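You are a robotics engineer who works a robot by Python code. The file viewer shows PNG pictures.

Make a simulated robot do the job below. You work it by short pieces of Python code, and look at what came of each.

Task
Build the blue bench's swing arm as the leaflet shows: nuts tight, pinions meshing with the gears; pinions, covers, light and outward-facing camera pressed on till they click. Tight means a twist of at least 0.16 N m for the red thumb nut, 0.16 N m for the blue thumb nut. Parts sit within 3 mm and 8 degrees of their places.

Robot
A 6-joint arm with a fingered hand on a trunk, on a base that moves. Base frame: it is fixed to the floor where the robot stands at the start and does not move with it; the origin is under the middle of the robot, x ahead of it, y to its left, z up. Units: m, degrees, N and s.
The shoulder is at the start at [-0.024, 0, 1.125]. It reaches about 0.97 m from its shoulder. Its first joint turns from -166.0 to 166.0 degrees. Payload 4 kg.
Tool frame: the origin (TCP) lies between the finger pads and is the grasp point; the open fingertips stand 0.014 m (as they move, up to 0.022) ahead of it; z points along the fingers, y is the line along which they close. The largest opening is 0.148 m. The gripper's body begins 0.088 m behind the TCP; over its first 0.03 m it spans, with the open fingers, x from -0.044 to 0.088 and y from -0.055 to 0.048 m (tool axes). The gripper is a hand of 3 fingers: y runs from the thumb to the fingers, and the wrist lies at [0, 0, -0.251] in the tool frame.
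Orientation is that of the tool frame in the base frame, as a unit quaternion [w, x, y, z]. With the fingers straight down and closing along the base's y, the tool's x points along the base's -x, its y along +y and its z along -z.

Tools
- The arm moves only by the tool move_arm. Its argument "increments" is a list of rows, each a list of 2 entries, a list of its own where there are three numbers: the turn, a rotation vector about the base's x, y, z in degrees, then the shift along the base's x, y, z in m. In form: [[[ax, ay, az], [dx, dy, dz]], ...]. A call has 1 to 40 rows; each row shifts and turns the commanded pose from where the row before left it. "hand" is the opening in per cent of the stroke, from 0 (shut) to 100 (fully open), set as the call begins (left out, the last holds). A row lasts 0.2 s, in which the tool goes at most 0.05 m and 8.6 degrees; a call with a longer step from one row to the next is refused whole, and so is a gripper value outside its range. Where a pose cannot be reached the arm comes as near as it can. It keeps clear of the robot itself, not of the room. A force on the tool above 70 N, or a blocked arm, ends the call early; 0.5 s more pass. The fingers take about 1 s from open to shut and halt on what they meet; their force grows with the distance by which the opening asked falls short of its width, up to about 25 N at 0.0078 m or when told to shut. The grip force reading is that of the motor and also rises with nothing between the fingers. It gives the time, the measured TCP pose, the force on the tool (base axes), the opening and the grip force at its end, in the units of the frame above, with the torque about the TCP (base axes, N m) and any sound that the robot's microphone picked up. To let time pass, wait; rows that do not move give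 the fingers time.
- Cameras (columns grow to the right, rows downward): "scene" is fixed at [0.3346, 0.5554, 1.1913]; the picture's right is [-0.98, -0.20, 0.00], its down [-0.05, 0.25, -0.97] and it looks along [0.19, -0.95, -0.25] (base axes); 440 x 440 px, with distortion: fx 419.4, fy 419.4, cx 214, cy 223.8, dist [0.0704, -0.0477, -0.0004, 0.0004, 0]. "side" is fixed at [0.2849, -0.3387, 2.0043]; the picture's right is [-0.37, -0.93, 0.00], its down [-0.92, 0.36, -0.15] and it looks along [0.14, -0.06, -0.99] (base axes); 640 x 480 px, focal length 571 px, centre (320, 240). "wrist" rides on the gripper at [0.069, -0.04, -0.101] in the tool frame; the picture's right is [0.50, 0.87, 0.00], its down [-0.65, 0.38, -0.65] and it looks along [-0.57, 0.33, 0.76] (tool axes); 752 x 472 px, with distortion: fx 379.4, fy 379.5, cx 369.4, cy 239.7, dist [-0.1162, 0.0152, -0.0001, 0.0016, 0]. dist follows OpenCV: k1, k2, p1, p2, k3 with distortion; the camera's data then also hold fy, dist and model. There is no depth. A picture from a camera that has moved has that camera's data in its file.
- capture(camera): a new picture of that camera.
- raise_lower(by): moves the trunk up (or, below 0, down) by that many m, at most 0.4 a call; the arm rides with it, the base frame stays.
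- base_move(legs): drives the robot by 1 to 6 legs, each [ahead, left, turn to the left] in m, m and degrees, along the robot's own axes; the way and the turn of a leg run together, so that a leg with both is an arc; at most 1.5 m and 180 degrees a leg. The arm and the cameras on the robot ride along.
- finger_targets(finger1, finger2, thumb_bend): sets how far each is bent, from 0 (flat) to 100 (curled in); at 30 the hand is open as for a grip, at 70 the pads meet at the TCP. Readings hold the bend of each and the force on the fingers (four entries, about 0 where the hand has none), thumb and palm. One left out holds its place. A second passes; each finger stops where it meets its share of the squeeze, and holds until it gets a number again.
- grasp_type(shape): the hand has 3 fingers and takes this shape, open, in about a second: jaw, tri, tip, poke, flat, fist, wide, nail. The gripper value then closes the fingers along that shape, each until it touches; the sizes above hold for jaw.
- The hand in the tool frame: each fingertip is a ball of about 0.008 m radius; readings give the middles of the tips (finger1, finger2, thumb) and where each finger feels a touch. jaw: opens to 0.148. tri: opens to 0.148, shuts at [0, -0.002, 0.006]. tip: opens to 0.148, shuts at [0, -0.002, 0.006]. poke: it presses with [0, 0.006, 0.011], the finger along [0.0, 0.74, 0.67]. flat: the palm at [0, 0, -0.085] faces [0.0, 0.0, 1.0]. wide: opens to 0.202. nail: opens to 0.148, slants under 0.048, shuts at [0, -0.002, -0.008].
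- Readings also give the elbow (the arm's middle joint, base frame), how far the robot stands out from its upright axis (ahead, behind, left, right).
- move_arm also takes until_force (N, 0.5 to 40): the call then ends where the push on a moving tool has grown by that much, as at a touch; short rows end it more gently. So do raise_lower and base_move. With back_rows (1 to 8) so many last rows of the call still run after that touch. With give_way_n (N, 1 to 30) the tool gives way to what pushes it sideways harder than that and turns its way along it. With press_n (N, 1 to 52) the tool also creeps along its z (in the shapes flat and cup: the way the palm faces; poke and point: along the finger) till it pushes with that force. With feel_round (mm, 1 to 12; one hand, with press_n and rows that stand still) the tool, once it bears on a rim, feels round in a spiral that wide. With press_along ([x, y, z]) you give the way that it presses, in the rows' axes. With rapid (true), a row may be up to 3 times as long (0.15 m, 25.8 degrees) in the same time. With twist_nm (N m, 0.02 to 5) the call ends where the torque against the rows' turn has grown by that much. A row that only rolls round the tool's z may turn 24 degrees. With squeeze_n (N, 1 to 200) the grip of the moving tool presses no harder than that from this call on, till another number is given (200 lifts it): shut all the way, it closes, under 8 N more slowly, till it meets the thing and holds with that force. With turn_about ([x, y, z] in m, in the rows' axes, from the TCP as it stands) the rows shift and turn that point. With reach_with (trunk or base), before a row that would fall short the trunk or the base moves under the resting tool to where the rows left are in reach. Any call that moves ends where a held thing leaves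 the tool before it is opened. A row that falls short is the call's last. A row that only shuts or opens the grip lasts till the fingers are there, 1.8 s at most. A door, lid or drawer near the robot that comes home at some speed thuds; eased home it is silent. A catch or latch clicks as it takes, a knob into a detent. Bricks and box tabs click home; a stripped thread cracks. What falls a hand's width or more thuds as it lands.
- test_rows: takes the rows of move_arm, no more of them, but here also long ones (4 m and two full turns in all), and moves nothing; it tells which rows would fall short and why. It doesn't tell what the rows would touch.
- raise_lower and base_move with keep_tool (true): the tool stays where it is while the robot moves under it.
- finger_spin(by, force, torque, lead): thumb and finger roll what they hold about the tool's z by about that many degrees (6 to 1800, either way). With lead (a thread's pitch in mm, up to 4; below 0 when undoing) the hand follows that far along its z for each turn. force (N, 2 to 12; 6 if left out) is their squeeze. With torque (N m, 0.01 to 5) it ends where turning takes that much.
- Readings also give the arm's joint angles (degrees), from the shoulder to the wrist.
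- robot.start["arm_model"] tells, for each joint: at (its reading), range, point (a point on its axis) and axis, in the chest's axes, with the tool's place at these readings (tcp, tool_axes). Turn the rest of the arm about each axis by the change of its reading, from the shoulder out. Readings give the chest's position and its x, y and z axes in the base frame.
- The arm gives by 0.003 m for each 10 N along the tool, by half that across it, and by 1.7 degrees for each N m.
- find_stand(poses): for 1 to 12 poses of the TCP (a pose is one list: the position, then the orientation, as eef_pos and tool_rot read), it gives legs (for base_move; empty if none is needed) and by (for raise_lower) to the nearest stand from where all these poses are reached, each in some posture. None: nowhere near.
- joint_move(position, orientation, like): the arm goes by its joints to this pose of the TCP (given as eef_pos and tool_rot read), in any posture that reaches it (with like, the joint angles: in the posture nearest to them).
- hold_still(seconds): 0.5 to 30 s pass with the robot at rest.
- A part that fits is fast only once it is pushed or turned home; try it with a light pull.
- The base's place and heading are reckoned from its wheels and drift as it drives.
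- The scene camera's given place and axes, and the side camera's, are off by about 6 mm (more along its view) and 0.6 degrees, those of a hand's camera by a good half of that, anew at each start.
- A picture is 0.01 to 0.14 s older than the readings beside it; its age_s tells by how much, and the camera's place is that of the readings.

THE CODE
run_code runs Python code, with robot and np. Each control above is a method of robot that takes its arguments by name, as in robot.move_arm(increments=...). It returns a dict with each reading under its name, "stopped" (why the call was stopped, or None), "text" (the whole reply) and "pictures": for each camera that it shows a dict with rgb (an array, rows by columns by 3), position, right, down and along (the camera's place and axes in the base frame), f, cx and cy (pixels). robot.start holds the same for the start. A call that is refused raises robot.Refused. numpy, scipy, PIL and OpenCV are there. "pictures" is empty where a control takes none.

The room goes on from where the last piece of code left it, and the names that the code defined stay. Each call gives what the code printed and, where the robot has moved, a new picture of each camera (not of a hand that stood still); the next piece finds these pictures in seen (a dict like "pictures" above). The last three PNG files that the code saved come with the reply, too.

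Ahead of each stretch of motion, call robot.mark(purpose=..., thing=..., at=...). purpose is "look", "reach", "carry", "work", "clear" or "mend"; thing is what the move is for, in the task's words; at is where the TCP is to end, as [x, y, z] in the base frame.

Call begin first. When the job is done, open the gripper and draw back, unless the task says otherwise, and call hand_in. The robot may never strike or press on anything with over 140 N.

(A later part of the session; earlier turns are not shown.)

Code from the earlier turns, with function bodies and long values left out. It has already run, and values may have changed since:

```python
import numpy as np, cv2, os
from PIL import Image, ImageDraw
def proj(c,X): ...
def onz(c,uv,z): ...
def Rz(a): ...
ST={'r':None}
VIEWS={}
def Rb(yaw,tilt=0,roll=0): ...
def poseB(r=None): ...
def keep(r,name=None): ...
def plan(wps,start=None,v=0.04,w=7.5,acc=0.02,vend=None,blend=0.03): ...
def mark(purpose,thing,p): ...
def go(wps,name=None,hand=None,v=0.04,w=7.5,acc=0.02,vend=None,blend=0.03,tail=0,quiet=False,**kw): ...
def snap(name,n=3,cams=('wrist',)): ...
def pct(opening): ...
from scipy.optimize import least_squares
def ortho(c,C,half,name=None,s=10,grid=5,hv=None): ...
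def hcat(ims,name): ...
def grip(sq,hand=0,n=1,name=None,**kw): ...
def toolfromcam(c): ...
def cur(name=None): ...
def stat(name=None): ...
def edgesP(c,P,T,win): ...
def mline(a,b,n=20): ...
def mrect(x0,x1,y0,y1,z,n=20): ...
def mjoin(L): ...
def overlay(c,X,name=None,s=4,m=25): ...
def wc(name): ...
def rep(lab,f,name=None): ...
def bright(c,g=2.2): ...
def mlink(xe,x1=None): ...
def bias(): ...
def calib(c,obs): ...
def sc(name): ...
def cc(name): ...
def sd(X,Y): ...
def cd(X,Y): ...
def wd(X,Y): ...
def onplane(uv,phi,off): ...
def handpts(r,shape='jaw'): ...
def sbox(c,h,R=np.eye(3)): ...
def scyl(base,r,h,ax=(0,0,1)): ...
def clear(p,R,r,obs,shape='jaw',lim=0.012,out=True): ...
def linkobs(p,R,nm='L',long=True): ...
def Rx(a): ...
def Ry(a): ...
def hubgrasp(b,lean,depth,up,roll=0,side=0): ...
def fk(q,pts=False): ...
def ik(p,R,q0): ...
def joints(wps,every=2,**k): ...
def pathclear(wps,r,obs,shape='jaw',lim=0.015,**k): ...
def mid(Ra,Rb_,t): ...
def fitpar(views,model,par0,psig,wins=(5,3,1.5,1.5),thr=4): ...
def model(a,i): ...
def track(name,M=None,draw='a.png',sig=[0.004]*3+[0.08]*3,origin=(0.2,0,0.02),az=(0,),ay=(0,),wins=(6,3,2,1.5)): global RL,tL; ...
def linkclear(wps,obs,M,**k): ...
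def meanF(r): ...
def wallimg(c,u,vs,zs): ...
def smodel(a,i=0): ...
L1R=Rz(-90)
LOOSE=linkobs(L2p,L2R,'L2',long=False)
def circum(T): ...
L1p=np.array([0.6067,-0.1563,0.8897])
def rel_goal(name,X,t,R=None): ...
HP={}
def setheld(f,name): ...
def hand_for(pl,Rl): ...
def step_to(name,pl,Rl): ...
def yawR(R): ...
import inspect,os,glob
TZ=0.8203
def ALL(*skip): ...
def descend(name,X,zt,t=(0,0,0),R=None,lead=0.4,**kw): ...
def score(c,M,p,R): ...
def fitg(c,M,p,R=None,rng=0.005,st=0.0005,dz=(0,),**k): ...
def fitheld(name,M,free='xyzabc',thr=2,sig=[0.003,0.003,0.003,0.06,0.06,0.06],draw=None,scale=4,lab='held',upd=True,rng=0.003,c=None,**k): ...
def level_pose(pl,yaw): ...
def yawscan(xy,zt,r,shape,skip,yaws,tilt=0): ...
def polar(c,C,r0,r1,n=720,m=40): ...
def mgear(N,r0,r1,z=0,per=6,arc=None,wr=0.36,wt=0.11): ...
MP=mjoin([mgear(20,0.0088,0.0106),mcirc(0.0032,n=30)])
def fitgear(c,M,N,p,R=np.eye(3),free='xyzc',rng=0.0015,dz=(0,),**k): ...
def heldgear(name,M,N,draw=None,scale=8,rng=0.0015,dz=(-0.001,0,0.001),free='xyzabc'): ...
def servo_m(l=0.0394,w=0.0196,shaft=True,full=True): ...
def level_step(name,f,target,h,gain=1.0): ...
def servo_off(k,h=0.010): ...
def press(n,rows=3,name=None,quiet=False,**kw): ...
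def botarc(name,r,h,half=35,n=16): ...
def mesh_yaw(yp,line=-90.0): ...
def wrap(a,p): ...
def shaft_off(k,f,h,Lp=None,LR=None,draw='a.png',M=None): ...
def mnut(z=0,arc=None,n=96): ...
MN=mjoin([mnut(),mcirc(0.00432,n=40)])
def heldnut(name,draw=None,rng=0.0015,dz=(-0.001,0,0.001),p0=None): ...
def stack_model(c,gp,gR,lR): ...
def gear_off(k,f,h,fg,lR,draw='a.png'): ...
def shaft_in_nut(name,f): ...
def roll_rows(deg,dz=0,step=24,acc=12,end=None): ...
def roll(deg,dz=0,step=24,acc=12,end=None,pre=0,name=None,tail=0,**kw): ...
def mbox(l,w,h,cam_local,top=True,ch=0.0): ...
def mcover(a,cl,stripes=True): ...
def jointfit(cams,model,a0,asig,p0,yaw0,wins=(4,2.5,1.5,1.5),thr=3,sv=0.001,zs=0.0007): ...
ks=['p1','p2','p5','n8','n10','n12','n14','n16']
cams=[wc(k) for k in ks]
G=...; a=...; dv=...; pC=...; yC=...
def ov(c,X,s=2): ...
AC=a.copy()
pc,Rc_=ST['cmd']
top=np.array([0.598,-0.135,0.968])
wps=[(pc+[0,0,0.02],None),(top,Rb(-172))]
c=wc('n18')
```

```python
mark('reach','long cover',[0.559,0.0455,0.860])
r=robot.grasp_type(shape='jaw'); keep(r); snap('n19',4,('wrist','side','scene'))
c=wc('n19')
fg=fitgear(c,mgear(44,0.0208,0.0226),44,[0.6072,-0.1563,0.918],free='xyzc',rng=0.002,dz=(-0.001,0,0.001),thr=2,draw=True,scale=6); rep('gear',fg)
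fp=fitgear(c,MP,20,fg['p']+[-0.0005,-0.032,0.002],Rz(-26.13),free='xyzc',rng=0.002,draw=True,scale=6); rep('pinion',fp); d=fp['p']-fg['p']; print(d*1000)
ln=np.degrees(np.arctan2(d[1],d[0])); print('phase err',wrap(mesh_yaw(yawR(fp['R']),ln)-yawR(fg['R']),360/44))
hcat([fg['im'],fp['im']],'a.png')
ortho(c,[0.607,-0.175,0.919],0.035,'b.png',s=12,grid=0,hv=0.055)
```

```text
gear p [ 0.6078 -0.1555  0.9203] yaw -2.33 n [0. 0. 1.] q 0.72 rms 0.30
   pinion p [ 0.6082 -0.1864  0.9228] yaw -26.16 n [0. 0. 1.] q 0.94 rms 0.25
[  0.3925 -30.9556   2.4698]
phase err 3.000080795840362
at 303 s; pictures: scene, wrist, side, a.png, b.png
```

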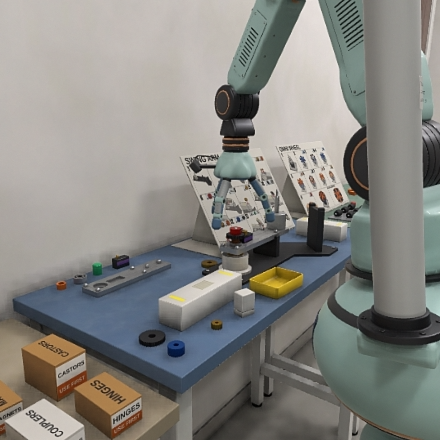

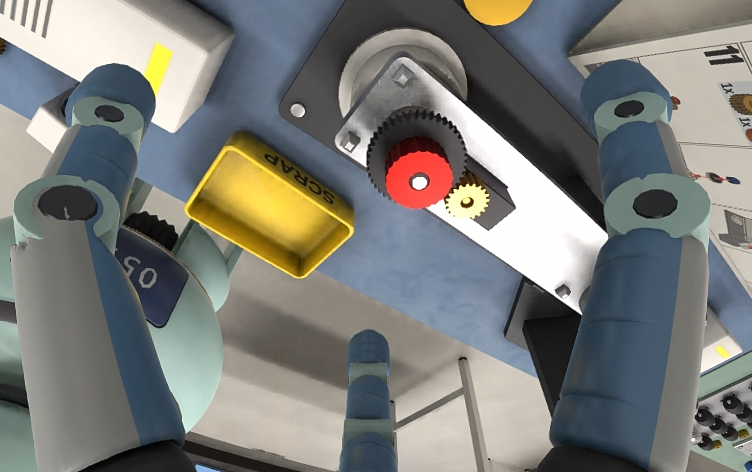

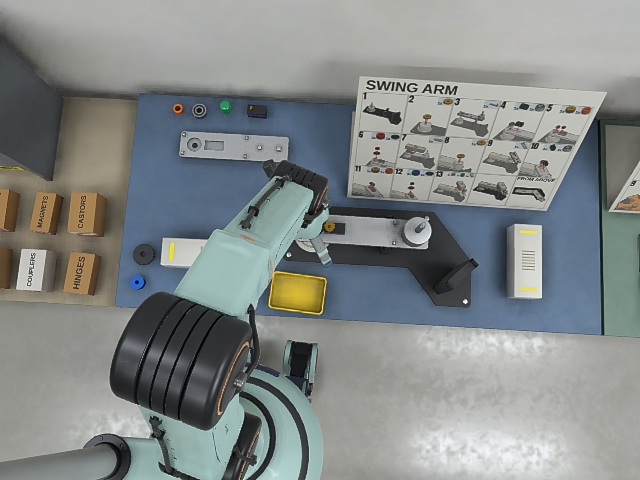

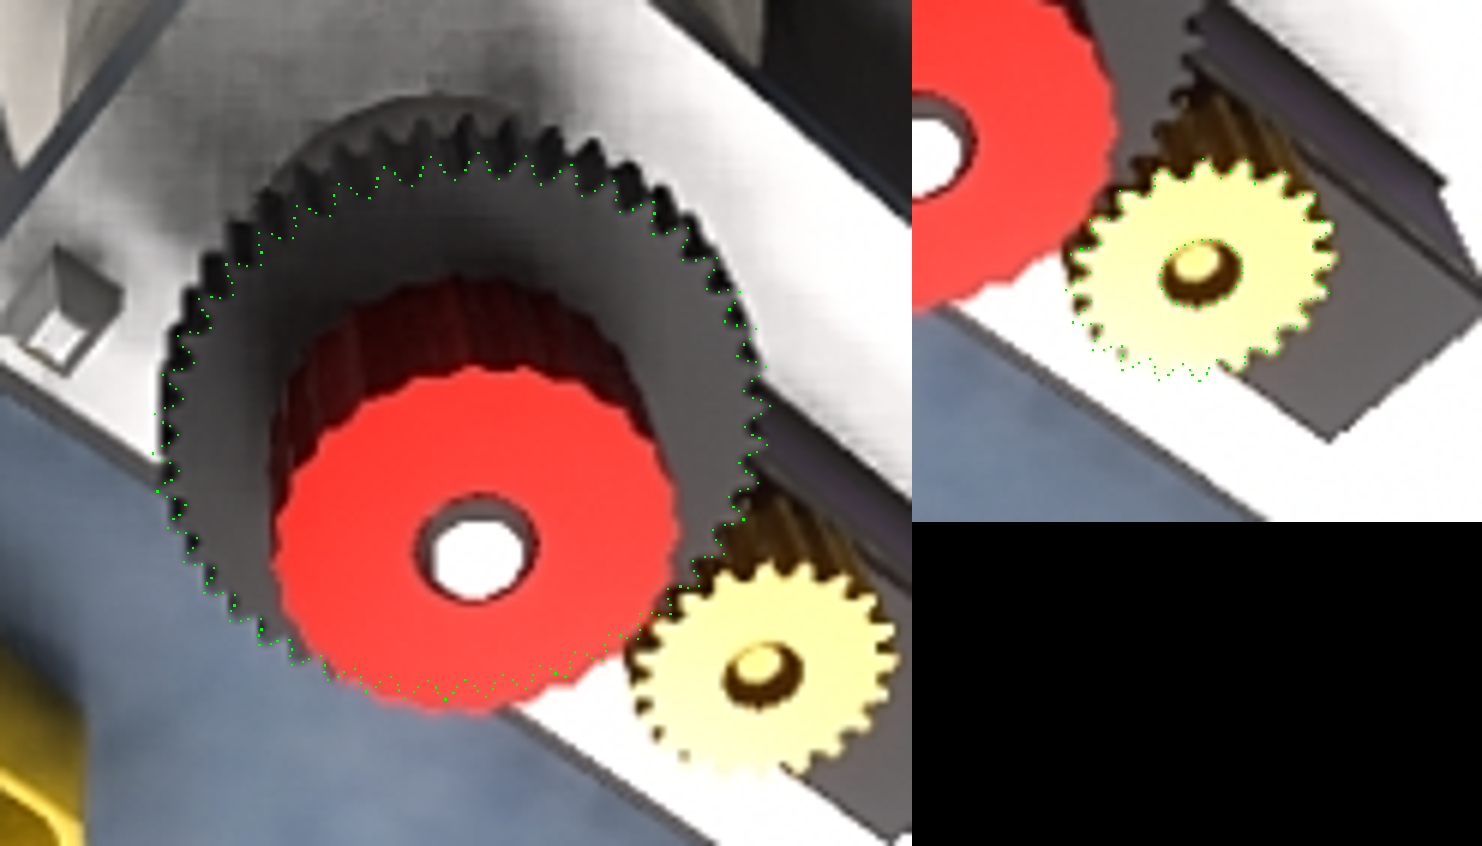

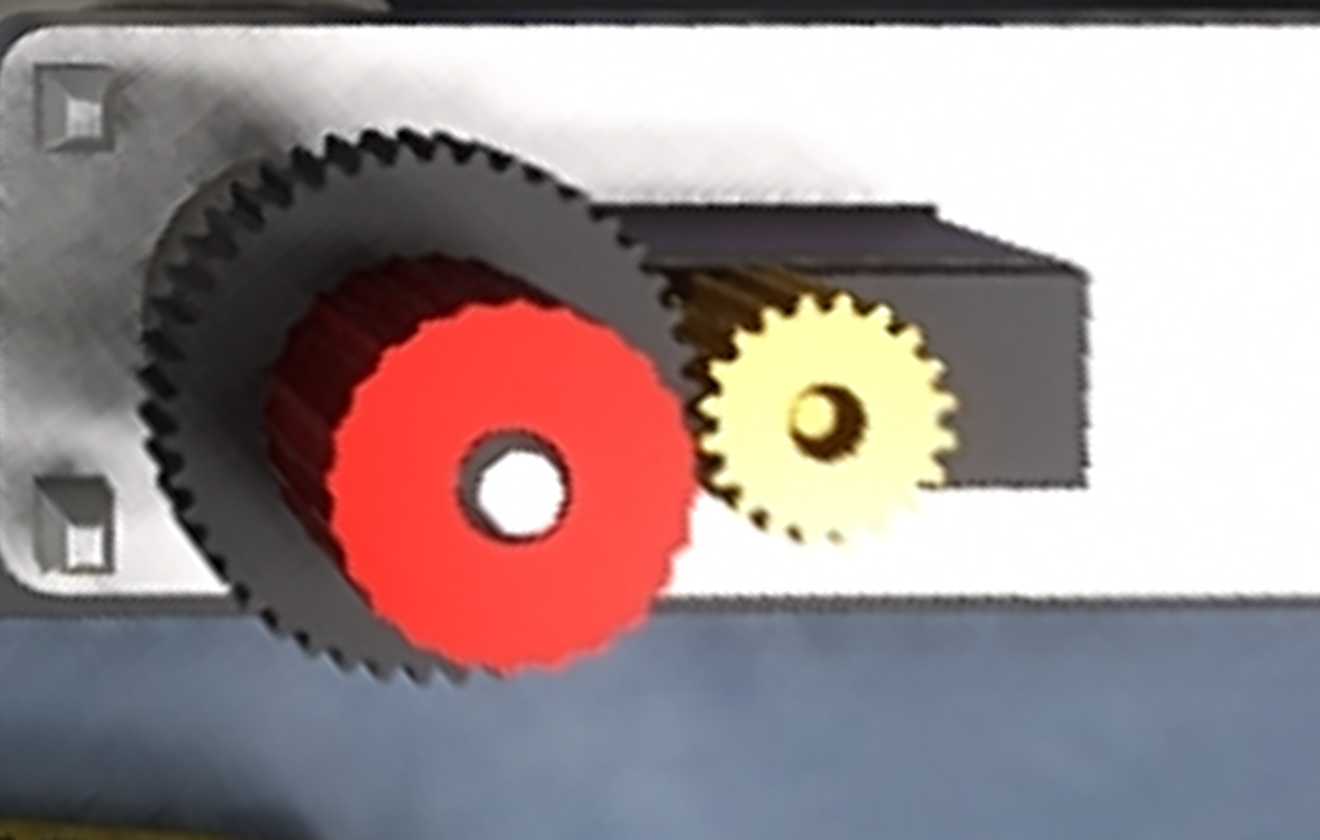

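```python
A_=[];b_=[]
for k in['n7','n9','n10','n11','n12','n13','n14','n15','n17','n19']:
    c=wc(k); zz={'n7':0.9382,'n9':0.9355,'n10':0.9342,'n11':0.9342,'n12':0.9332,'n13':0.9332}.get(k,0.9326)
    fn=fitgear(c,MN,24,[0.6067,-0.1556,zz],free='xyzc',rng=0.0025,dz=(-0.002,0,0.002))
    base=fn['p']-[0,0,zz-0.9326]
    fp=fitgear(c,MP,20,base+[0,-0.032,-0.0124],Rz(-26.15),free='xyc',rng=0.002)
    v=fp['p']-c['position']; v/=-v[2]; d=(fp['p']-base)*1000
    print(k,d.round(2),'%.1f'%yawR(fp['R']),'q %.2f %.2f'%(fn['q'],fp['q']),v[:2].round(2))
    if fp['q']>0.55: A_+=[[1,0,v[0]],[0,1,v[1]]]; b_+=[d[0],d[1]]
print(np.linalg.lstsq(np.array(A_),np.array(b_),rcond=None)[0])
ims=[]
for k in['n19','n16','e7','p6']:
    c=wc(k); fl=fitg(c,mjoin([mline((-0.024,0.028,0),(0.15,0.028,0),50),mline((-0.024,-0.028,0),(0.15,-0.028,0),50),mline((-0.030,-0.021,0),(-0.030,0.021,0),20)]),L1p,L1R,rng=0.003,dz=(-0.001,0,0.001),free='xyzc',thr=3,sig=[0.002,0.002,0.001,0.01]); rep(k,fl)
    cc_=dict(c); cc_['position']=fl['R'].T@(c['position']-fl['p'])
    for key in('right','down','along'): cc_[key]=fl['R'].T@c[key]
    ims.append((ortho(cc_,[-0.022,0,0],0.012,None,s=11,grid=4,hv=0.032),ortho(cc_,[0.161,0,0],0.012,None,s=11,grid=4,hv=0.032)))
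out=Image.new('RGB',(2*704,4*264))
for i,(x,y) in enumerate(ims): out.paste(x,(0,264*i)); out.paste(y,(704,264*i))
out.save('a.png')
```

```text
n7 [ -0.36 -32.3  -12.4 ] -26.2 q 0.97 0.75 [ 0.63 -0.68]
n9 [ -0.2  -32.76 -12.4 ] -26.1 q 0.92 0.89 [0.26 0.38]
n10 [  0.15 -32.8  -12.4 ] -26.3 q 0.90 0.91 [-0.37  0.35]
n11 [ -0.23 -32.84 -12.4 ] -26.0 q 0.98 0.85 [0.25 0.39]
n12 [  0.19 -32.74 -12.4 ] -26.2 q 0.82 0.87 [-0.38  0.35]
n13 [ -0.21 -32.8  -12.4 ] -26.2 q 0.90 0.89 [0.25 0.39]
n14 [  0.53 -31.76 -12.4 ] -26.1 q 0.79 0.73 [-0.6  -0.76]
n15 [  0.49 -32.02 -12.4 ] -25.5 q 0.74 0.63 [-0.71 -0.51]
n17 [  0.56 -32.1  -12.4 ] -26.1 q 0.93 0.62 [-0.71 -0.48]
n19 [  0.3  -31.76 -12.4 ] -26.2 q 0.93 0.94 [-0.36 -0.67]
[ -0.0115 -32.4825  -0.7646]
   n19 p [ 0.6081 -0.1552  0.8922] yaw -90.02 n [0. 0. 1.] q 0.89 rms 0.11
   n16 p [ 0.607  -0.1555  0.891 ] yaw -90.09 n [0. 0. 1.] q 0.68 rms 0.18
   e7 p [ 0.6085 -0.1561  0.8904] yaw -90.00 n [0. 0. 1.] q 0.62 rms 0.18
   p6 p [ 0.6071 -0.1593  0.891 ] yaw -89.97 n [0. 0. 1.] q 0.68 rms 0.21
at 303 s; pictures: a.png
```

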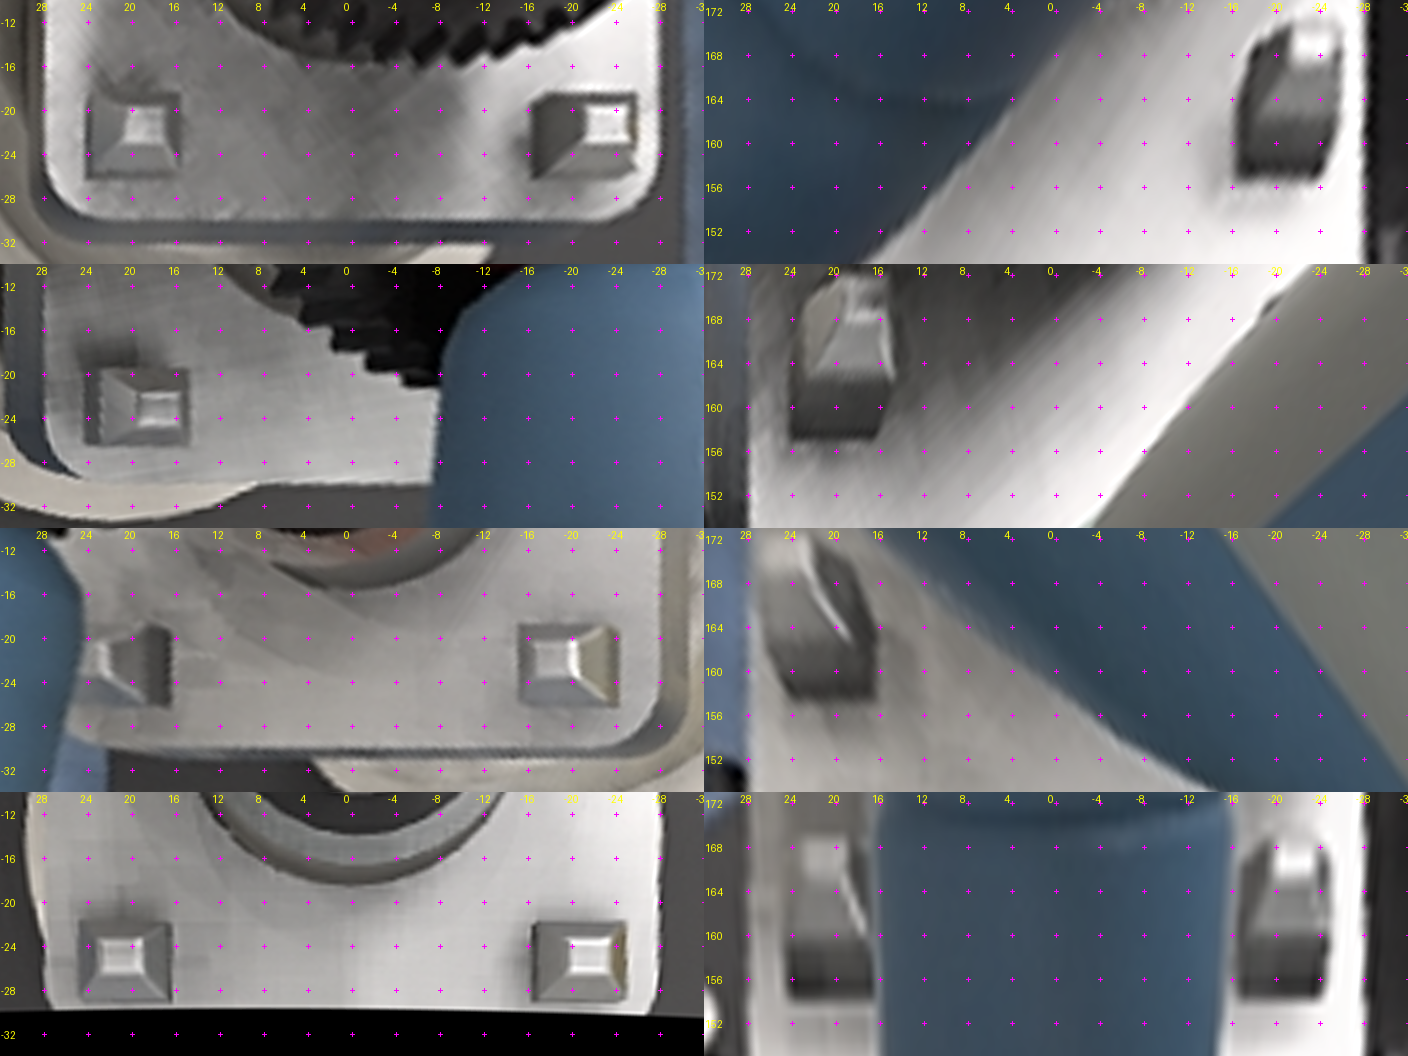

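```python
L1p=np.array([0.6075,-0.1558,0.8903]); L1R=Rz(-90.0)
ST['cmd']=((cur('n19')[0]+poseB()[0])/2,ST['cmd'][1])
Rg=Rb(yC); G0=np.array([pC[0],pC[1],0.860])+Rg[:,1]*0.0135; hov=G0+[0,0,0.036]
wps=[(hov+[0.004,-0.02,0.04],Rg),(hov,Rg)]
pathclear(wps+[(G0,None)],0.0545,ALL(),lim=0.02)
go(wps,'c1',hand=pct(0.093),squeeze_n=15,v=0.04,acc=0.018,blend=0.03)
def fitcover(name,A,p,R,free='xyzc',draw='a.png',rng=0.003,dz=(-0.001,0,0.001),sig=None,scale=2,extra=None):
    c=wc(name); M=mcover(A,R.T@(c['position']-p))
    if extra is not None: M=mjoin([M,extra])
    X=M[0]@R.T+p; uv=proj(c,X); ok=(uv[:,0]>3)&(uv[:,0]<749)&(uv[:,1]>3)&(uv[:,1]<469)&(((X-c['position'])@c['along'])>0.03)&~handmask(name,X)
    f=fitg(c,(M[0][ok],M[1][ok]),p,R,rng=rng,dz=dz,free=free,wins=(3,2,1.5,1.5),thr=2.5,draw=draw,scale=scale,sig=sig); rep('cover',f,name); return f
def handmask(name,X):
    "points hidden by the fingers"
    c=wc(name); p,R=cur(name); t=np.array(VIEWS[name]['tips']); P,Rr,Lb=handpts(np.hypot(t[:,0],t[:,1]),'nail' if t[:,2].mean()<-0.002 else 'jaw'); k=[i for i,l in enumerate(Lb) if l[:2] in('f1','f2','th')]
    S=P[k]@R.T+p-c['position']; D=X-c['position']; L=np.linalg.norm(D,axis=1); D=D/L[:,None]; s=D@S.T
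    return ((np.sqrt(np.maximum((S**2).sum(1)[None]-s**2,0))<Rr[k][None]+0.004)&(s<L[:,None]+0.004)).any(1)
fc=fitcover('c1',AC,pC-[0,0,0.001],Rz(yC))
```

```text
path cover f2tip 4.5 [0.559 0.046 0.872]
   path camP thdist 18.3 [0.559 0.046 0.86 ]
t 306.6 p [0.5583 0.0453 0.8972] yaw -89.4 z [-0.009  0.001 -1.   ] F [-0.4  0.2  0.4] M [0.02 0.03 0.01] open 0.0922 gf 0.2 stop None
   ff [0.0, 0.0, 0.0, 0.0, 0.1, 0.1] tips [[0.0471, 0.0274, 0.0062], [-0.0464, 0.0272, 0.0062], [0.0001, -0.0534, 0.0064]] q [-14.0, 15.2, 0.0, 136.4, -4.4, 21.6, 17.5]
   > joints allow a turn about the tool's z of: [150.0, -190.0]
   read-cmd mm [-0.8 -0.4  1.2]
   cover p [0.5439 0.0495 0.823 ] yaw -89.02 n [0. 0. 1.] q 0.77 rms 0.16 tool mm [  3.35 -13.46  73.42]
at 307 s; pictures: scene, wrist, side, a.png
```

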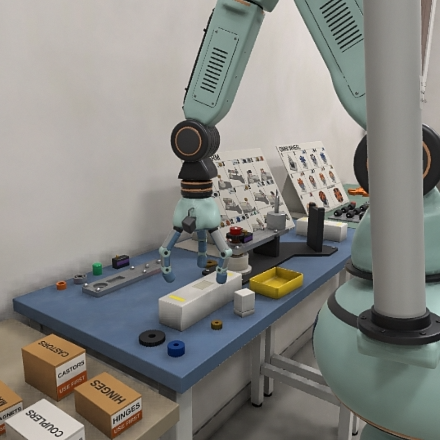

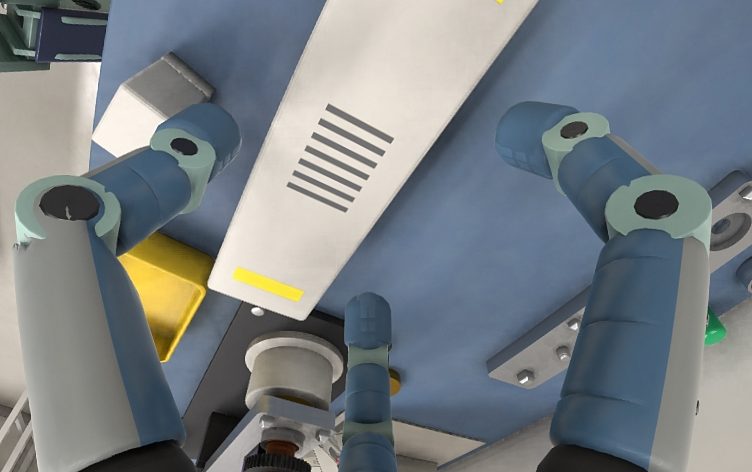

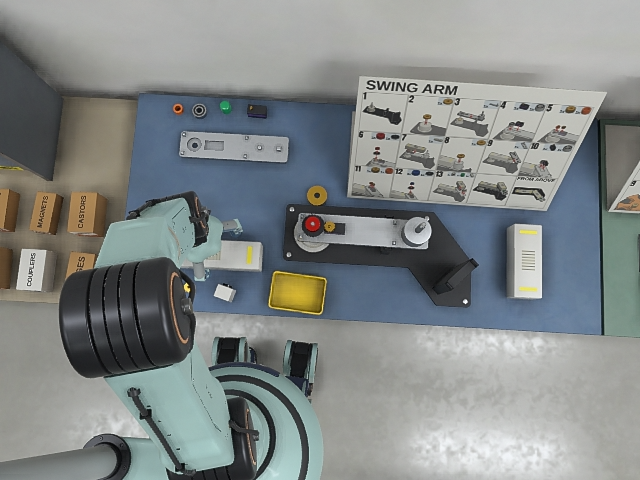

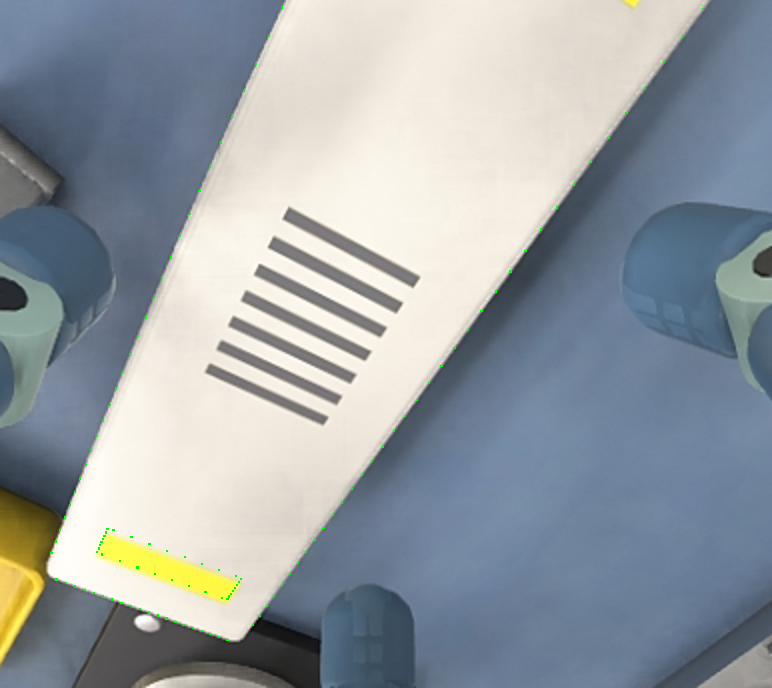

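```python
c=wc('c1'); ortho(c,[0.544,0.0455,0.8698],0.035,'a.png',s=6.5,grid=10,hv=0.11)
def mcover(a,cl,stripes=True):
    l,w,h,s0,s1,sw,vp,vt,vw=a; L=[]; rc=0.0008
    vis={(1,0):cl[0]>l/2,(-1,0):cl[0]<-l/2,(0,1):cl[1]>w/2,(0,-1):cl[1]<-w/2}
    for (p,q),v in vis.items():
        z,e=(0,0) if v else (h-rc*0.7,rc*0.7)
        L.append(mline((p*(l/2-e),-w/2+0.002,z),(p*(l/2-e),w/2-0.002,z),20) if p else mline((-l/2+0.002,q*(w/2-e),z),(l/2-0.002,q*(w/2-e),z),40))
    for p in(1,-1):
        for q in(1,-1):
            if vis[p,0]!=vis[0,q]: L.append(mline((p*(l/2-rc),q*(w/2-rc),0),(p*(l/2-rc),q*(w/2-rc),h-0.002),12))
    for s in(1,-1): L.append(mrect(s*(l/2-s0),s*(l/2-s1),-sw/2,sw/2,h,6))
    for i in range(-3,4):
        for s in(1,-1): L+= [mline((i*vp+s*vt/2,-vw/2+0.002,h),(i*vp+s*vt/2,vw/2-0.002,h),4),mline((i*vp-vt/5,s*vw/2,h),(i*vp+vt/5,s*vw/2,h),2)]
    return mjoin(L)
```

```text
at 307 s; pictures: a.png
```

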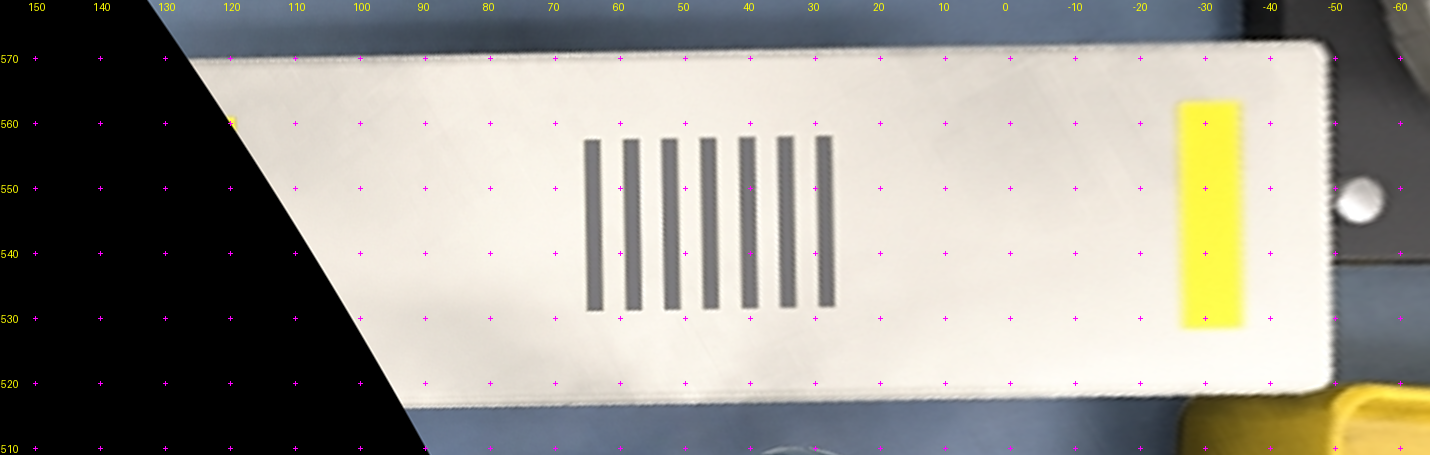

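```python
ks=['p1','p2','p5','n8','n10','n12','n14','n16','n19','c1']; cams=[wc(k) for k in ks]
a,pC,yC,dv,G=jointfit(cams,mcover,np.array([0.1975,0.0555,0.048,0.0163,0.0258,0.0345,0.006,0.0024,0.0265]),np.array([0.003]*6+[0.0005,0.0005,0.002]),np.array([0.5452,0.0455,0.821]),-89.0,wins=(3,2,1.5,1.5))
print(a*1000,pC,yC); print((dv*1000).round(1)); AC=a.copy()
hcat([ov(cams[i],G[i],2.2) for i in(8,9)],'b.png')
fc=fitcover('c1',AC,pC+dv[-1],Rz(yC),rng=0.001)
fc2=fitcover('c1',AC,fc['p'],fc['R'],free='xyzabc',rng=0.0,dz=(0,),draw=None)
```

```text
[196.6993  55.0196  48.4579  15.9415  25.3749  34.977    5.9784   2.4664  26.6309] [0.5457 0.0455 0.8211] -89.03284688062571
[[ 0.8  0.   0.4]
 [ 0.2 -0.  -0.1]
 [-0.2  0.   0.4]
 [-1.1 -0.  -0.7]
 [-0.3  0.4  0.9]
 [ 1.1 -0.1  0.1]
 [ 0.4 -0.3 -0.2]
 [-0.3  0.  -0.6]
 [ 1.1 -0.2  1.5]
 [-0.9  0.3 -0.6]]
   cover p [0.5448 0.0459 0.8205] yaw -89.06 n [0. 0. 1.] q 0.82 rms 0.14 tool mm [ -0.25 -12.62  75.91]
   cover p [0.5448 0.0463 0.8206] yaw -88.93 n [-0.001 -0.007  1.   ] q 0.87 rms 0.18 tool mm [  0.14 -12.59  75.8 ]
at 307 s; pictures: b.png, a.png
```

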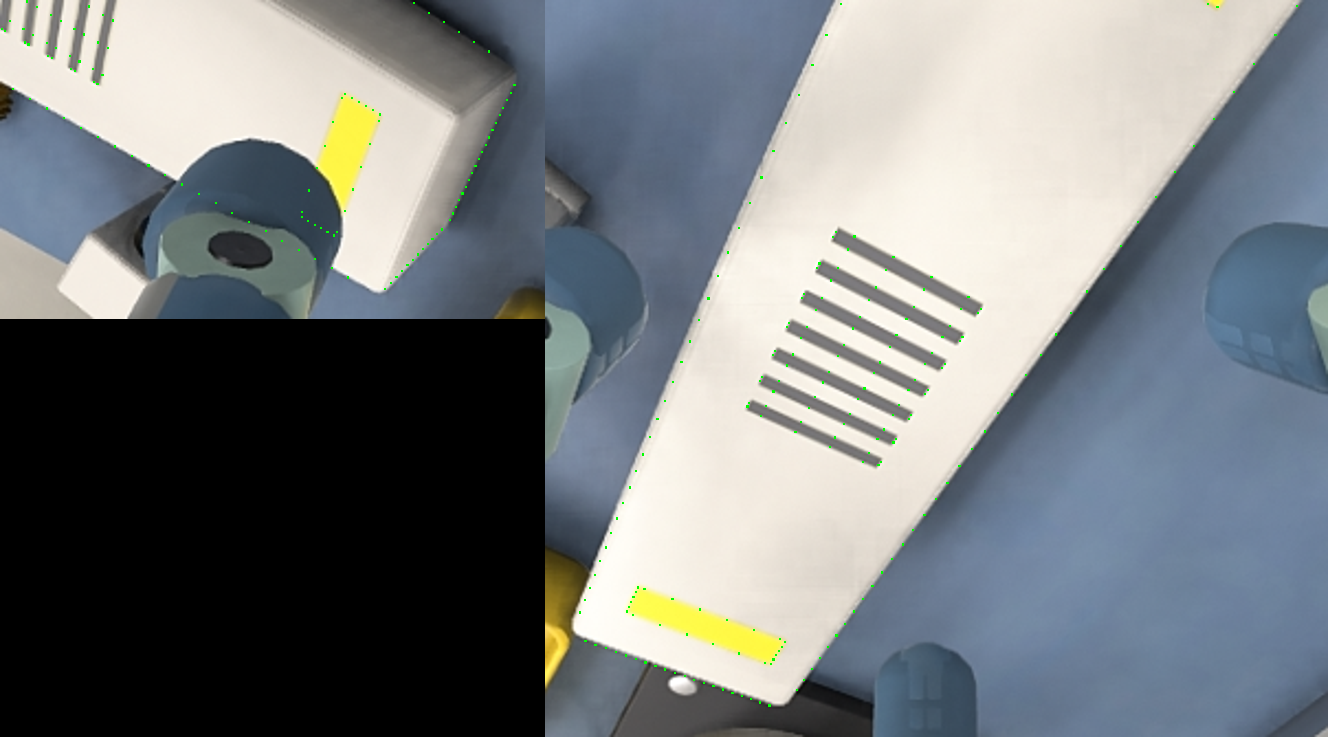

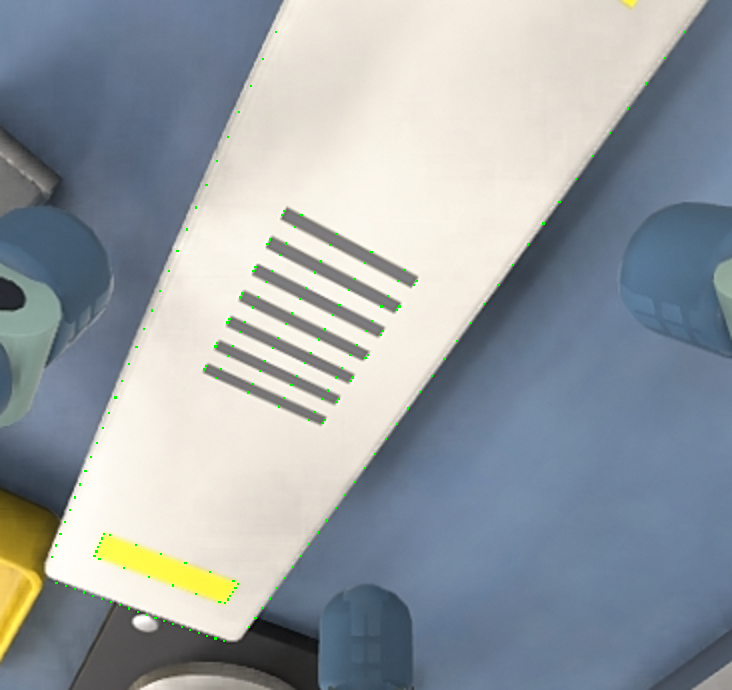

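```python
AC[1]=0.0557
p0,R0=cur('c1'); pc,Rc_=ST['cmd']; R1=Rb(yawR(fc['R'])); g=fc['p']-R1@[0,-0.0135,0.040]
wps=[(pc+(g-p0)*[1,1,0.3],(R1@R0.T)@Rc_),(pc+(g-p0),None)]
go(wps,v=0.015,acc=0.008,blend=0.006,quiet=True)
grip(15,hand=pct(0.066),n=2,name='c2')
f=fitcover('c2',AC,fc['p'],fc['R'],free='xyzabc',sig=[0.003]*3+[0.03]*3); setheld(f,'c2')
```

```text
t 309.2 p [0.5588 0.0455 0.8627] yaw -89.0 z [ 0.006  0.001 -1.   ] F [ 0.1 -0.  -0.4] M [-0.01  0.03 -0.01] open 0.0677 gf 9.1 stop None
   ff [7.7, 7.2, 0.0, 0.0, 14.9, 0.0] tips [[0.0318, 0.0215, 0.006], [-0.03, 0.0214, 0.0058], [-0.0008, -0.0457, 0.0061]] q [-14.1, 20.9, 0.0, 137.1, -7.7, 14.6, 20.4]
   > mean force: [-0.12, 0.05, 0.26]
   > touch: [[0.0313, 0.0161, 0.0048], [-0.0298, 0.0145, 0.0052], [-0.0007, -0.0409, 0.0064]]
   > joints allow a turn about the tool's z of: [150.0, -190.0]
   cover p [0.5466 0.0456 0.8216] yaw -89.60 n [-0.004 -0.003  1.   ] q 0.73 rms 0.22 tool mm [ -0.94 -13.25  39.75]
at 309 s; pictures: scene, wrist, side, a.png
```

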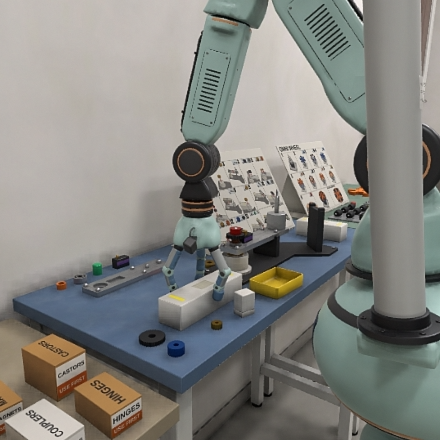

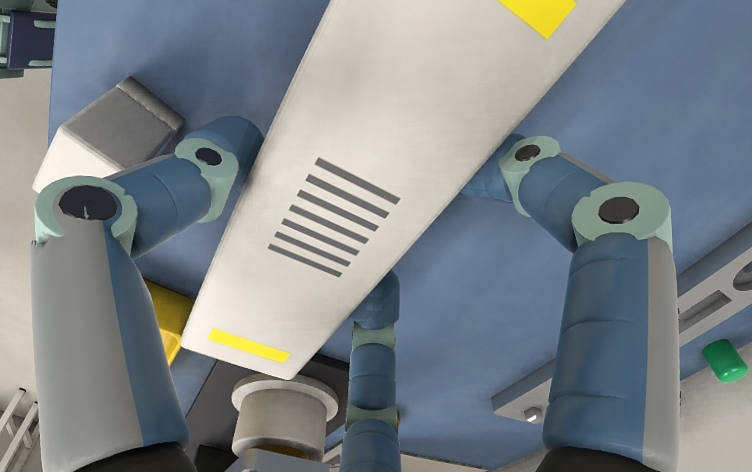

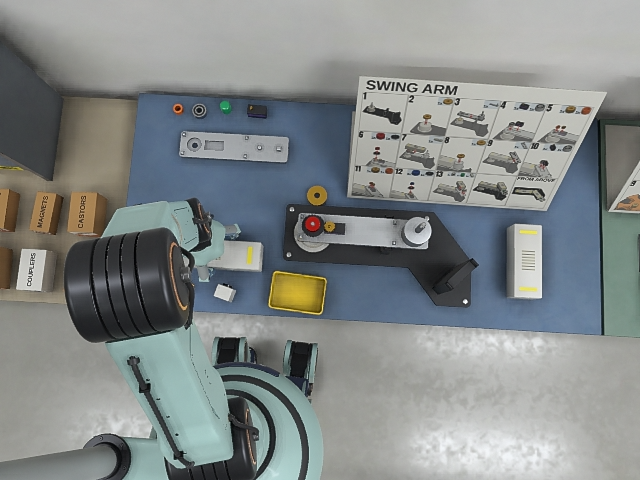

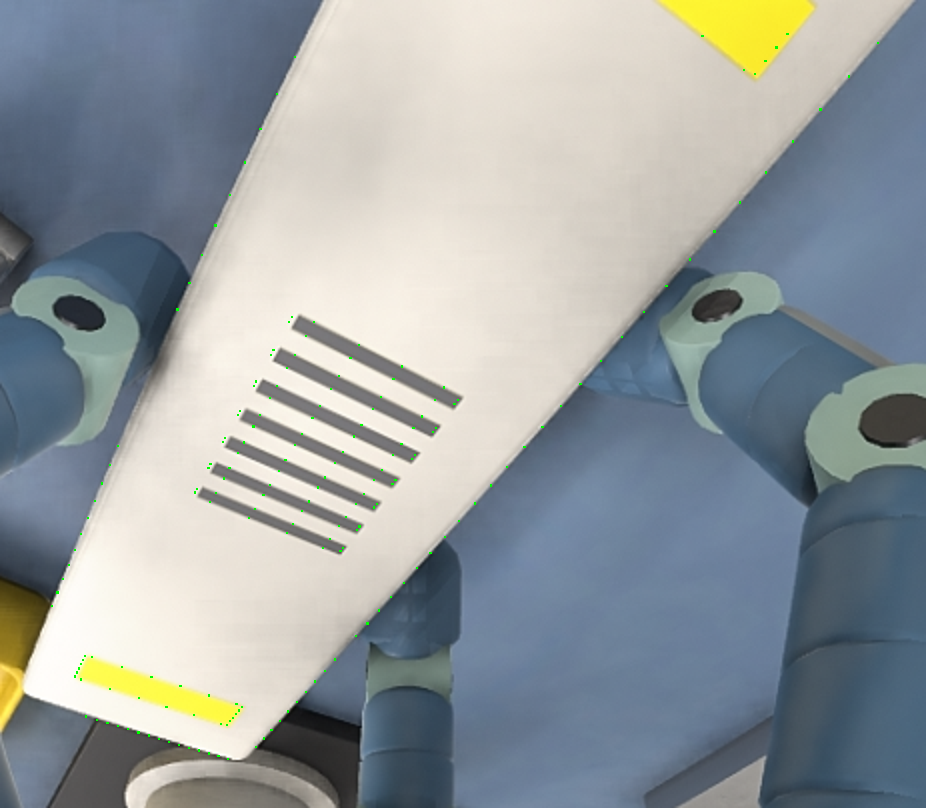

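```python
def mcover(a,cl):
    l,w,h,s0,s1,sw,vp,vt,vw,rr=a; L=[]; rc=rr*0.3
    vis={(1,0):cl[0]>l/2+0.002,(-1,0):cl[0]<-l/2-0.002,(0,1):cl[1]>w/2+0.002,(0,-1):cl[1]<-w/2-0.002}
    for (p,q),v in vis.items():
        half=l/2 if p else w/2; s=p or q
        if v: z,e=0,0
        else:
            th=np.arctan2(half-s*cl[0 if p else 1],cl[2]-h); th=max(th,0); e=rr*(1-np.cos(th)); z=h-rr+rr*np.sin(th)
        L.append(mline((p*(l/2-e),-w/2+0.003,z),(p*(l/2-e),w/2-0.003,z),20) if p else mline((-l/2+0.003,q*(w/2-e),z),(l/2-0.003,q*(w/2-e),z),40))
    for p in(1,-1):
        for q in(1,-1):
            if vis[p,0]!=vis[0,q]: L.append(mline((p*(l/2-rc),q*(w/2-rc),0),(p*(l/2-rc),q*(w/2-rc),h-0.003),8))
    for s in(1,-1): L.append(mrect(s*(l/2-s0),s*(l/2-s1),-sw/2,sw/2,h,6))
    for i in range(-3,4):
        for s in(1,-1): L+= [mline((i*vp+s*vt/2,-vw/2+0.002,h),(i*vp+s*vt/2,vw/2-0.002,h),4),mline((i*vp-vt/5,s*vw/2,h),(i*vp+vt/5,s*vw/2,h),2)]
    return mjoin(L)
a0=np.r_[AC,0.003]; a0[1]=0.056
a,pC,yC,dv,G=jointfit(cams,mcover,a0,np.array([0.003,0.00005,0.003,0.003,0.003,0.003,0.0005,0.0005,0.002,0.002]),np.array([0.5452,0.0455,0.821]),-89.0,wins=(3,2,1.5,1.5))
print(a*1000,pC,yC); print((dv*1000).round(1)); AC=a.copy()
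f=fitcover('c2',AC,f['p'],f['R'],free='xyzabc',sig=[0.003]*3+[0.03]*3,rng=0.001); setheld(f,'c2')
```

```text
[197.4003  56.0149  47.7344  16.231   25.6685  35.1879   5.9873   2.4703  26.6269   3.6857] [0.5457 0.0456 0.8218] -89.02500262797537
[[ 0.6 -0.3  0.3]
 [ 0.2  0.1  0. ]
 [-0.1  0.3  0.7]
 [-1.1 -0.3 -0.5]
 [-0.5  0.6  0.9]
 [ 1.  -0.2  0.2]
 [ 0.1 -0.2 -0.3]
 [-0.3 -0.  -0.5]
 [ 0.7  0.1  1.2]
 [-0.9  0.2 -0.8]]
   cover p [0.5473 0.0452 0.8221] yaw -89.70 n [-0.007  0.     1.   ] q 0.99 rms 0.11 tool mm [ -1.31 -12.49  39.32]
at 309 s; pictures: a.png
```

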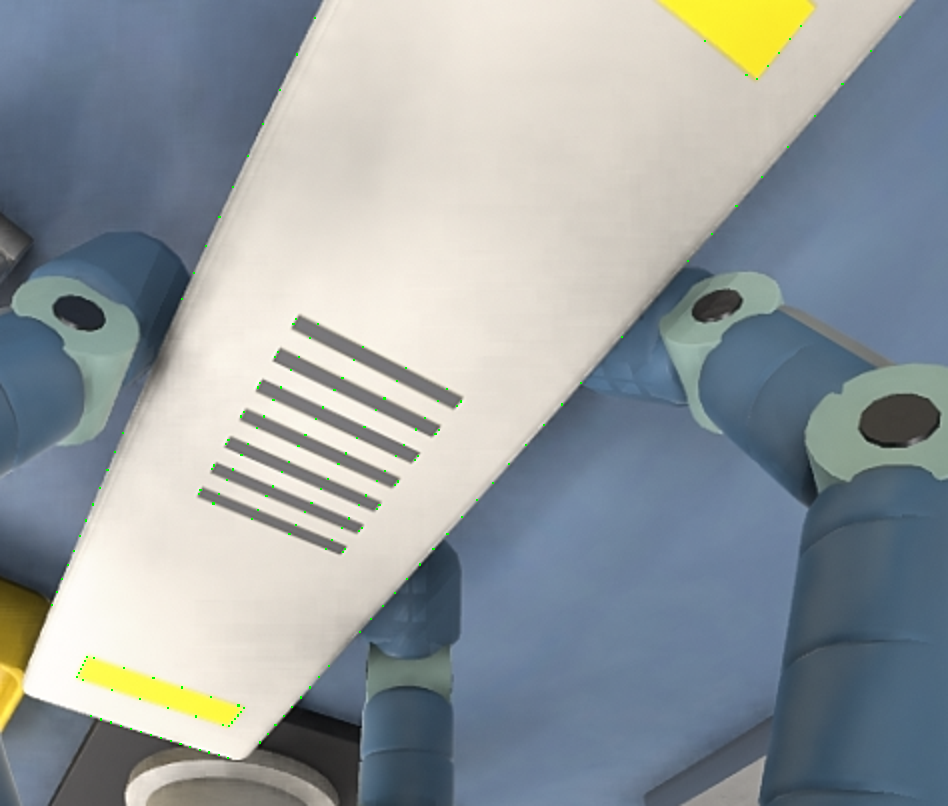

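```python
def boxpts(l,w,h,x0=None):
    xs=np.linspace(-l/2,l/2,21) if x0 is None else np.linspace(x0,x0+l,24)
    return np.array([(x,y,z) for x in xs for y in np.linspace(-w/2,w/2,7) for z in(0,h/2,h)])
def partclear(wps,P,obs,lim=0.02,**k):
    best={}
    for p,R in plan(wps,ST['cmd'],v=0.008,w=2,acc=0.008,**k):
        X=(P@HP['R'].T+HP['t'])@R.T+p
        for kk,fn in obs.items():
            d=fn(X).min()
            if kk not in best or d<best[kk][0]: best[kk]=(d,p.round(3))
    for kk,(d,p) in sorted(best.items(),key=lambda t:t[1][0]):
        if d<lim: print('   part',kk,'%.1f'%(d*1000),p)
ST['cmd']=((cur('c2')[0]+poseB()[0])/2,ST['cmd'][1]); pc,Rc_=ST['cmd']
CT=L1p+L1R@[0.06925,0,0]
pg,Rg=hand_for(CT+[0,0,0.052],L1R)
lift=[(pc+[0,0,0.02],None)]
wps=[(pc+[0.012,-0.02,0.09],None),(np.array([0.605,-0.055,pg[2]+0.018]),Rg),(pg+[0,0.003,0.014],Rg),(pg,Rg)]
partclear(lift+wps,boxpts(0.198,0.056,0.048),ALL('cover','bench'),blend=0.03); pathclear(lift+wps,0.044,ALL('cover'),lim=0.03); print(pg)
```

```text
part nut1 8.6 [ 0.62  -0.224  0.982]
   part L1hub 9.8 [ 0.62  -0.224  0.982]
   part sh1 10.3 [ 0.62  -0.224  0.982]
   path camP thdist 24.9 [0.559 0.046 0.862]
   path bench thtip 27.4 [0.559 0.046 0.862]
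[ 0.6201 -0.2235  0.9816]
at 309 s; pictures: none, as the robot has not moved
```

```python
mark('carry','long cover',pg-[0,0,0.052])
go(lift,'c3',v=0.01,acc=0.008)
def heldcover(name,A,draw='a.png'):
    p,R=cur(name); f=fitcover(name,A,p+R@HP['t'],R@HP['R'],free='xyzabc',sig=[0.003]*3+[0.05]*3,rng=0.002,draw=draw); setheld(f,name); return f
f=heldcover('c3',AC)
```

```text
t 310.5 p [0.5585 0.0447 0.8813] yaw -89.0 z [ 0.006  0.001 -1.   ] F [ 0.7 -0.2 -1.4] M [-0.01 -0.02  0.  ] open 0.0691 gf 10.3 stop None
   ff [8.0, 7.1, 0.1, 0.1, 15.1, 0.0] tips [[0.0319, 0.0203, 0.0045], [-0.0307, 0.0192, 0.0055], [-0.0006, -0.0479, 0.0061]] q [-14.0, 17.6, 0.0, 137.1, -6.1, 17.8, 18.8]
   > touch: [[0.0313, 0.0136, 0.0046], [-0.0312, 0.0137, 0.0049], [0.0001, -0.0424, 0.0054]]
   > joints allow a turn about the tool's z of: [150.0, -190.0]
   read-cmd mm [-0.7 -1.4 -0.8]
Traceback (most recent call last):
  File "code96", line 8, in fitg
    best=max(((score(c,M,np.array(p)+[a,b,z],R),a,b,z) for a in g for b in g for z in dz))
  File "code96", line 8, in <genexpr>
    best=max(((score(c,M,np.array(p)+[a,b,z],R),a,b,z) for a in g for b in g for z in dz))
               ~~~~~^^^^^^^^^^^^^^^^^^^^^^^^^^^
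  File "code96", line 5, in score
    return np.sqrt(np.linalg.norm(f(uv+n)-f(uv-n),axis=1)).mean()
                                  ~^^^^^^
  File "code96", line 4, in <lambda>
    im=c['_b'][1]; f=lambda q:cv2.remap(im,q[:,0].astype(np.float32)[None],q[:,1].astype(np.float32)[None],cv2.INTER_LINEAR)[0]
                              ~~~~~~~~~^^^^^^^^^^^^^^^^^^^^^^^^^^^^^^^^^^^^^^^^^^^^^^^^^^^^^^^^^^^^^^^^^^^^^^^^^^^^^^^^^^^^^
cv2.error: OpenCV(4.12.0) /io/opencv/modules/imgproc/src/imgwarp.cpp:1703: error: (-215:Assertion failed) !_map1.empty() in function 'remap'
at 311 s; pictures: scene, wrist, side
```

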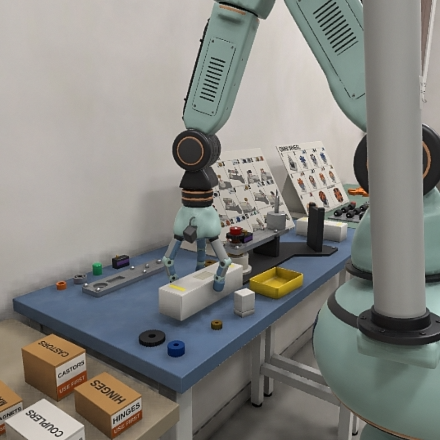

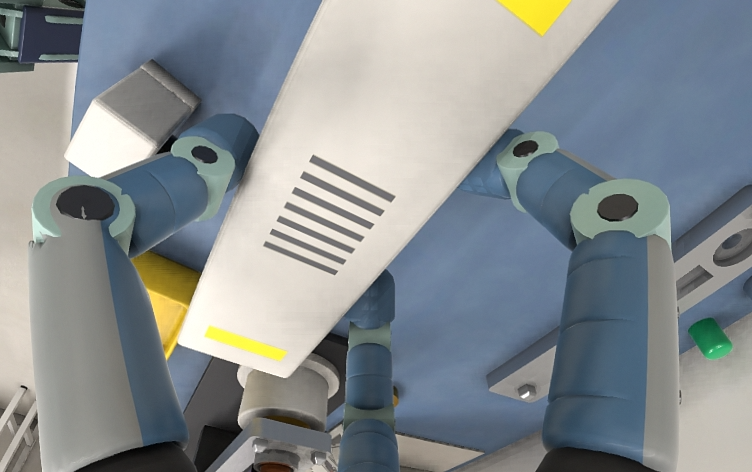

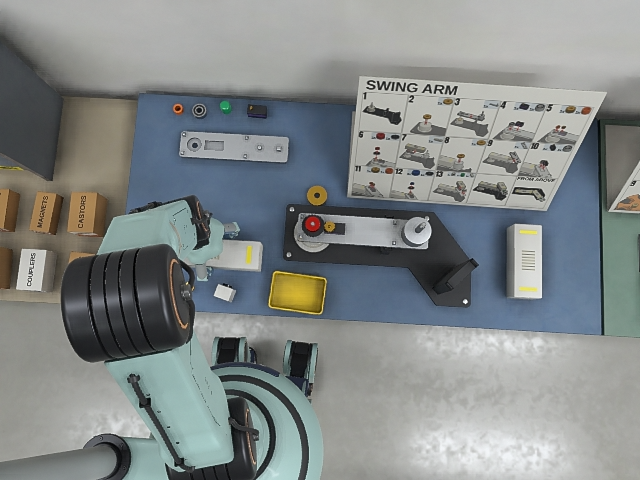

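```python
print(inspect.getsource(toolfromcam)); print(cur('c3'))
import linecache
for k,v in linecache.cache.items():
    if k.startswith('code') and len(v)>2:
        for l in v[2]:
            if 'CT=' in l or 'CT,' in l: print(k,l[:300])
```

```text
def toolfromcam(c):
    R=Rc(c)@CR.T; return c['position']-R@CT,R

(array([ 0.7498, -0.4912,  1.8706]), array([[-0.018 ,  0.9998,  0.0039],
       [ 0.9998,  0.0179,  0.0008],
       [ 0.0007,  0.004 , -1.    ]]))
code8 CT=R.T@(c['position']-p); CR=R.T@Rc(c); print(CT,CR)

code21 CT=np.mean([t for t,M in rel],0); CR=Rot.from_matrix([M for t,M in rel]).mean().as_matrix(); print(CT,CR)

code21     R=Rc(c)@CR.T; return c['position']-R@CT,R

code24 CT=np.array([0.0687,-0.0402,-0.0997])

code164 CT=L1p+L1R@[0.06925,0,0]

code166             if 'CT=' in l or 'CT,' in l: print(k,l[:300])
at 311 s; pictures: none, as the robot has not moved
```

```python
COV1=CT.copy(); CT=np.array([0.0687,-0.0402,-0.0997]); print(cur('c2')[0],cur('c3')[0])
f=heldcover('c3',AC)
```

```text
[0.5597 0.0468 0.8614] [0.5592 0.045  0.8803]
   cover p [0.5454 0.0435 0.8406] yaw -89.74 n [-0.01  -0.007  1.   ] q 0.99 rms 0.15 tool mm [ -1.19 -13.95  39.63]
at 311 s; pictures: a.png
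```

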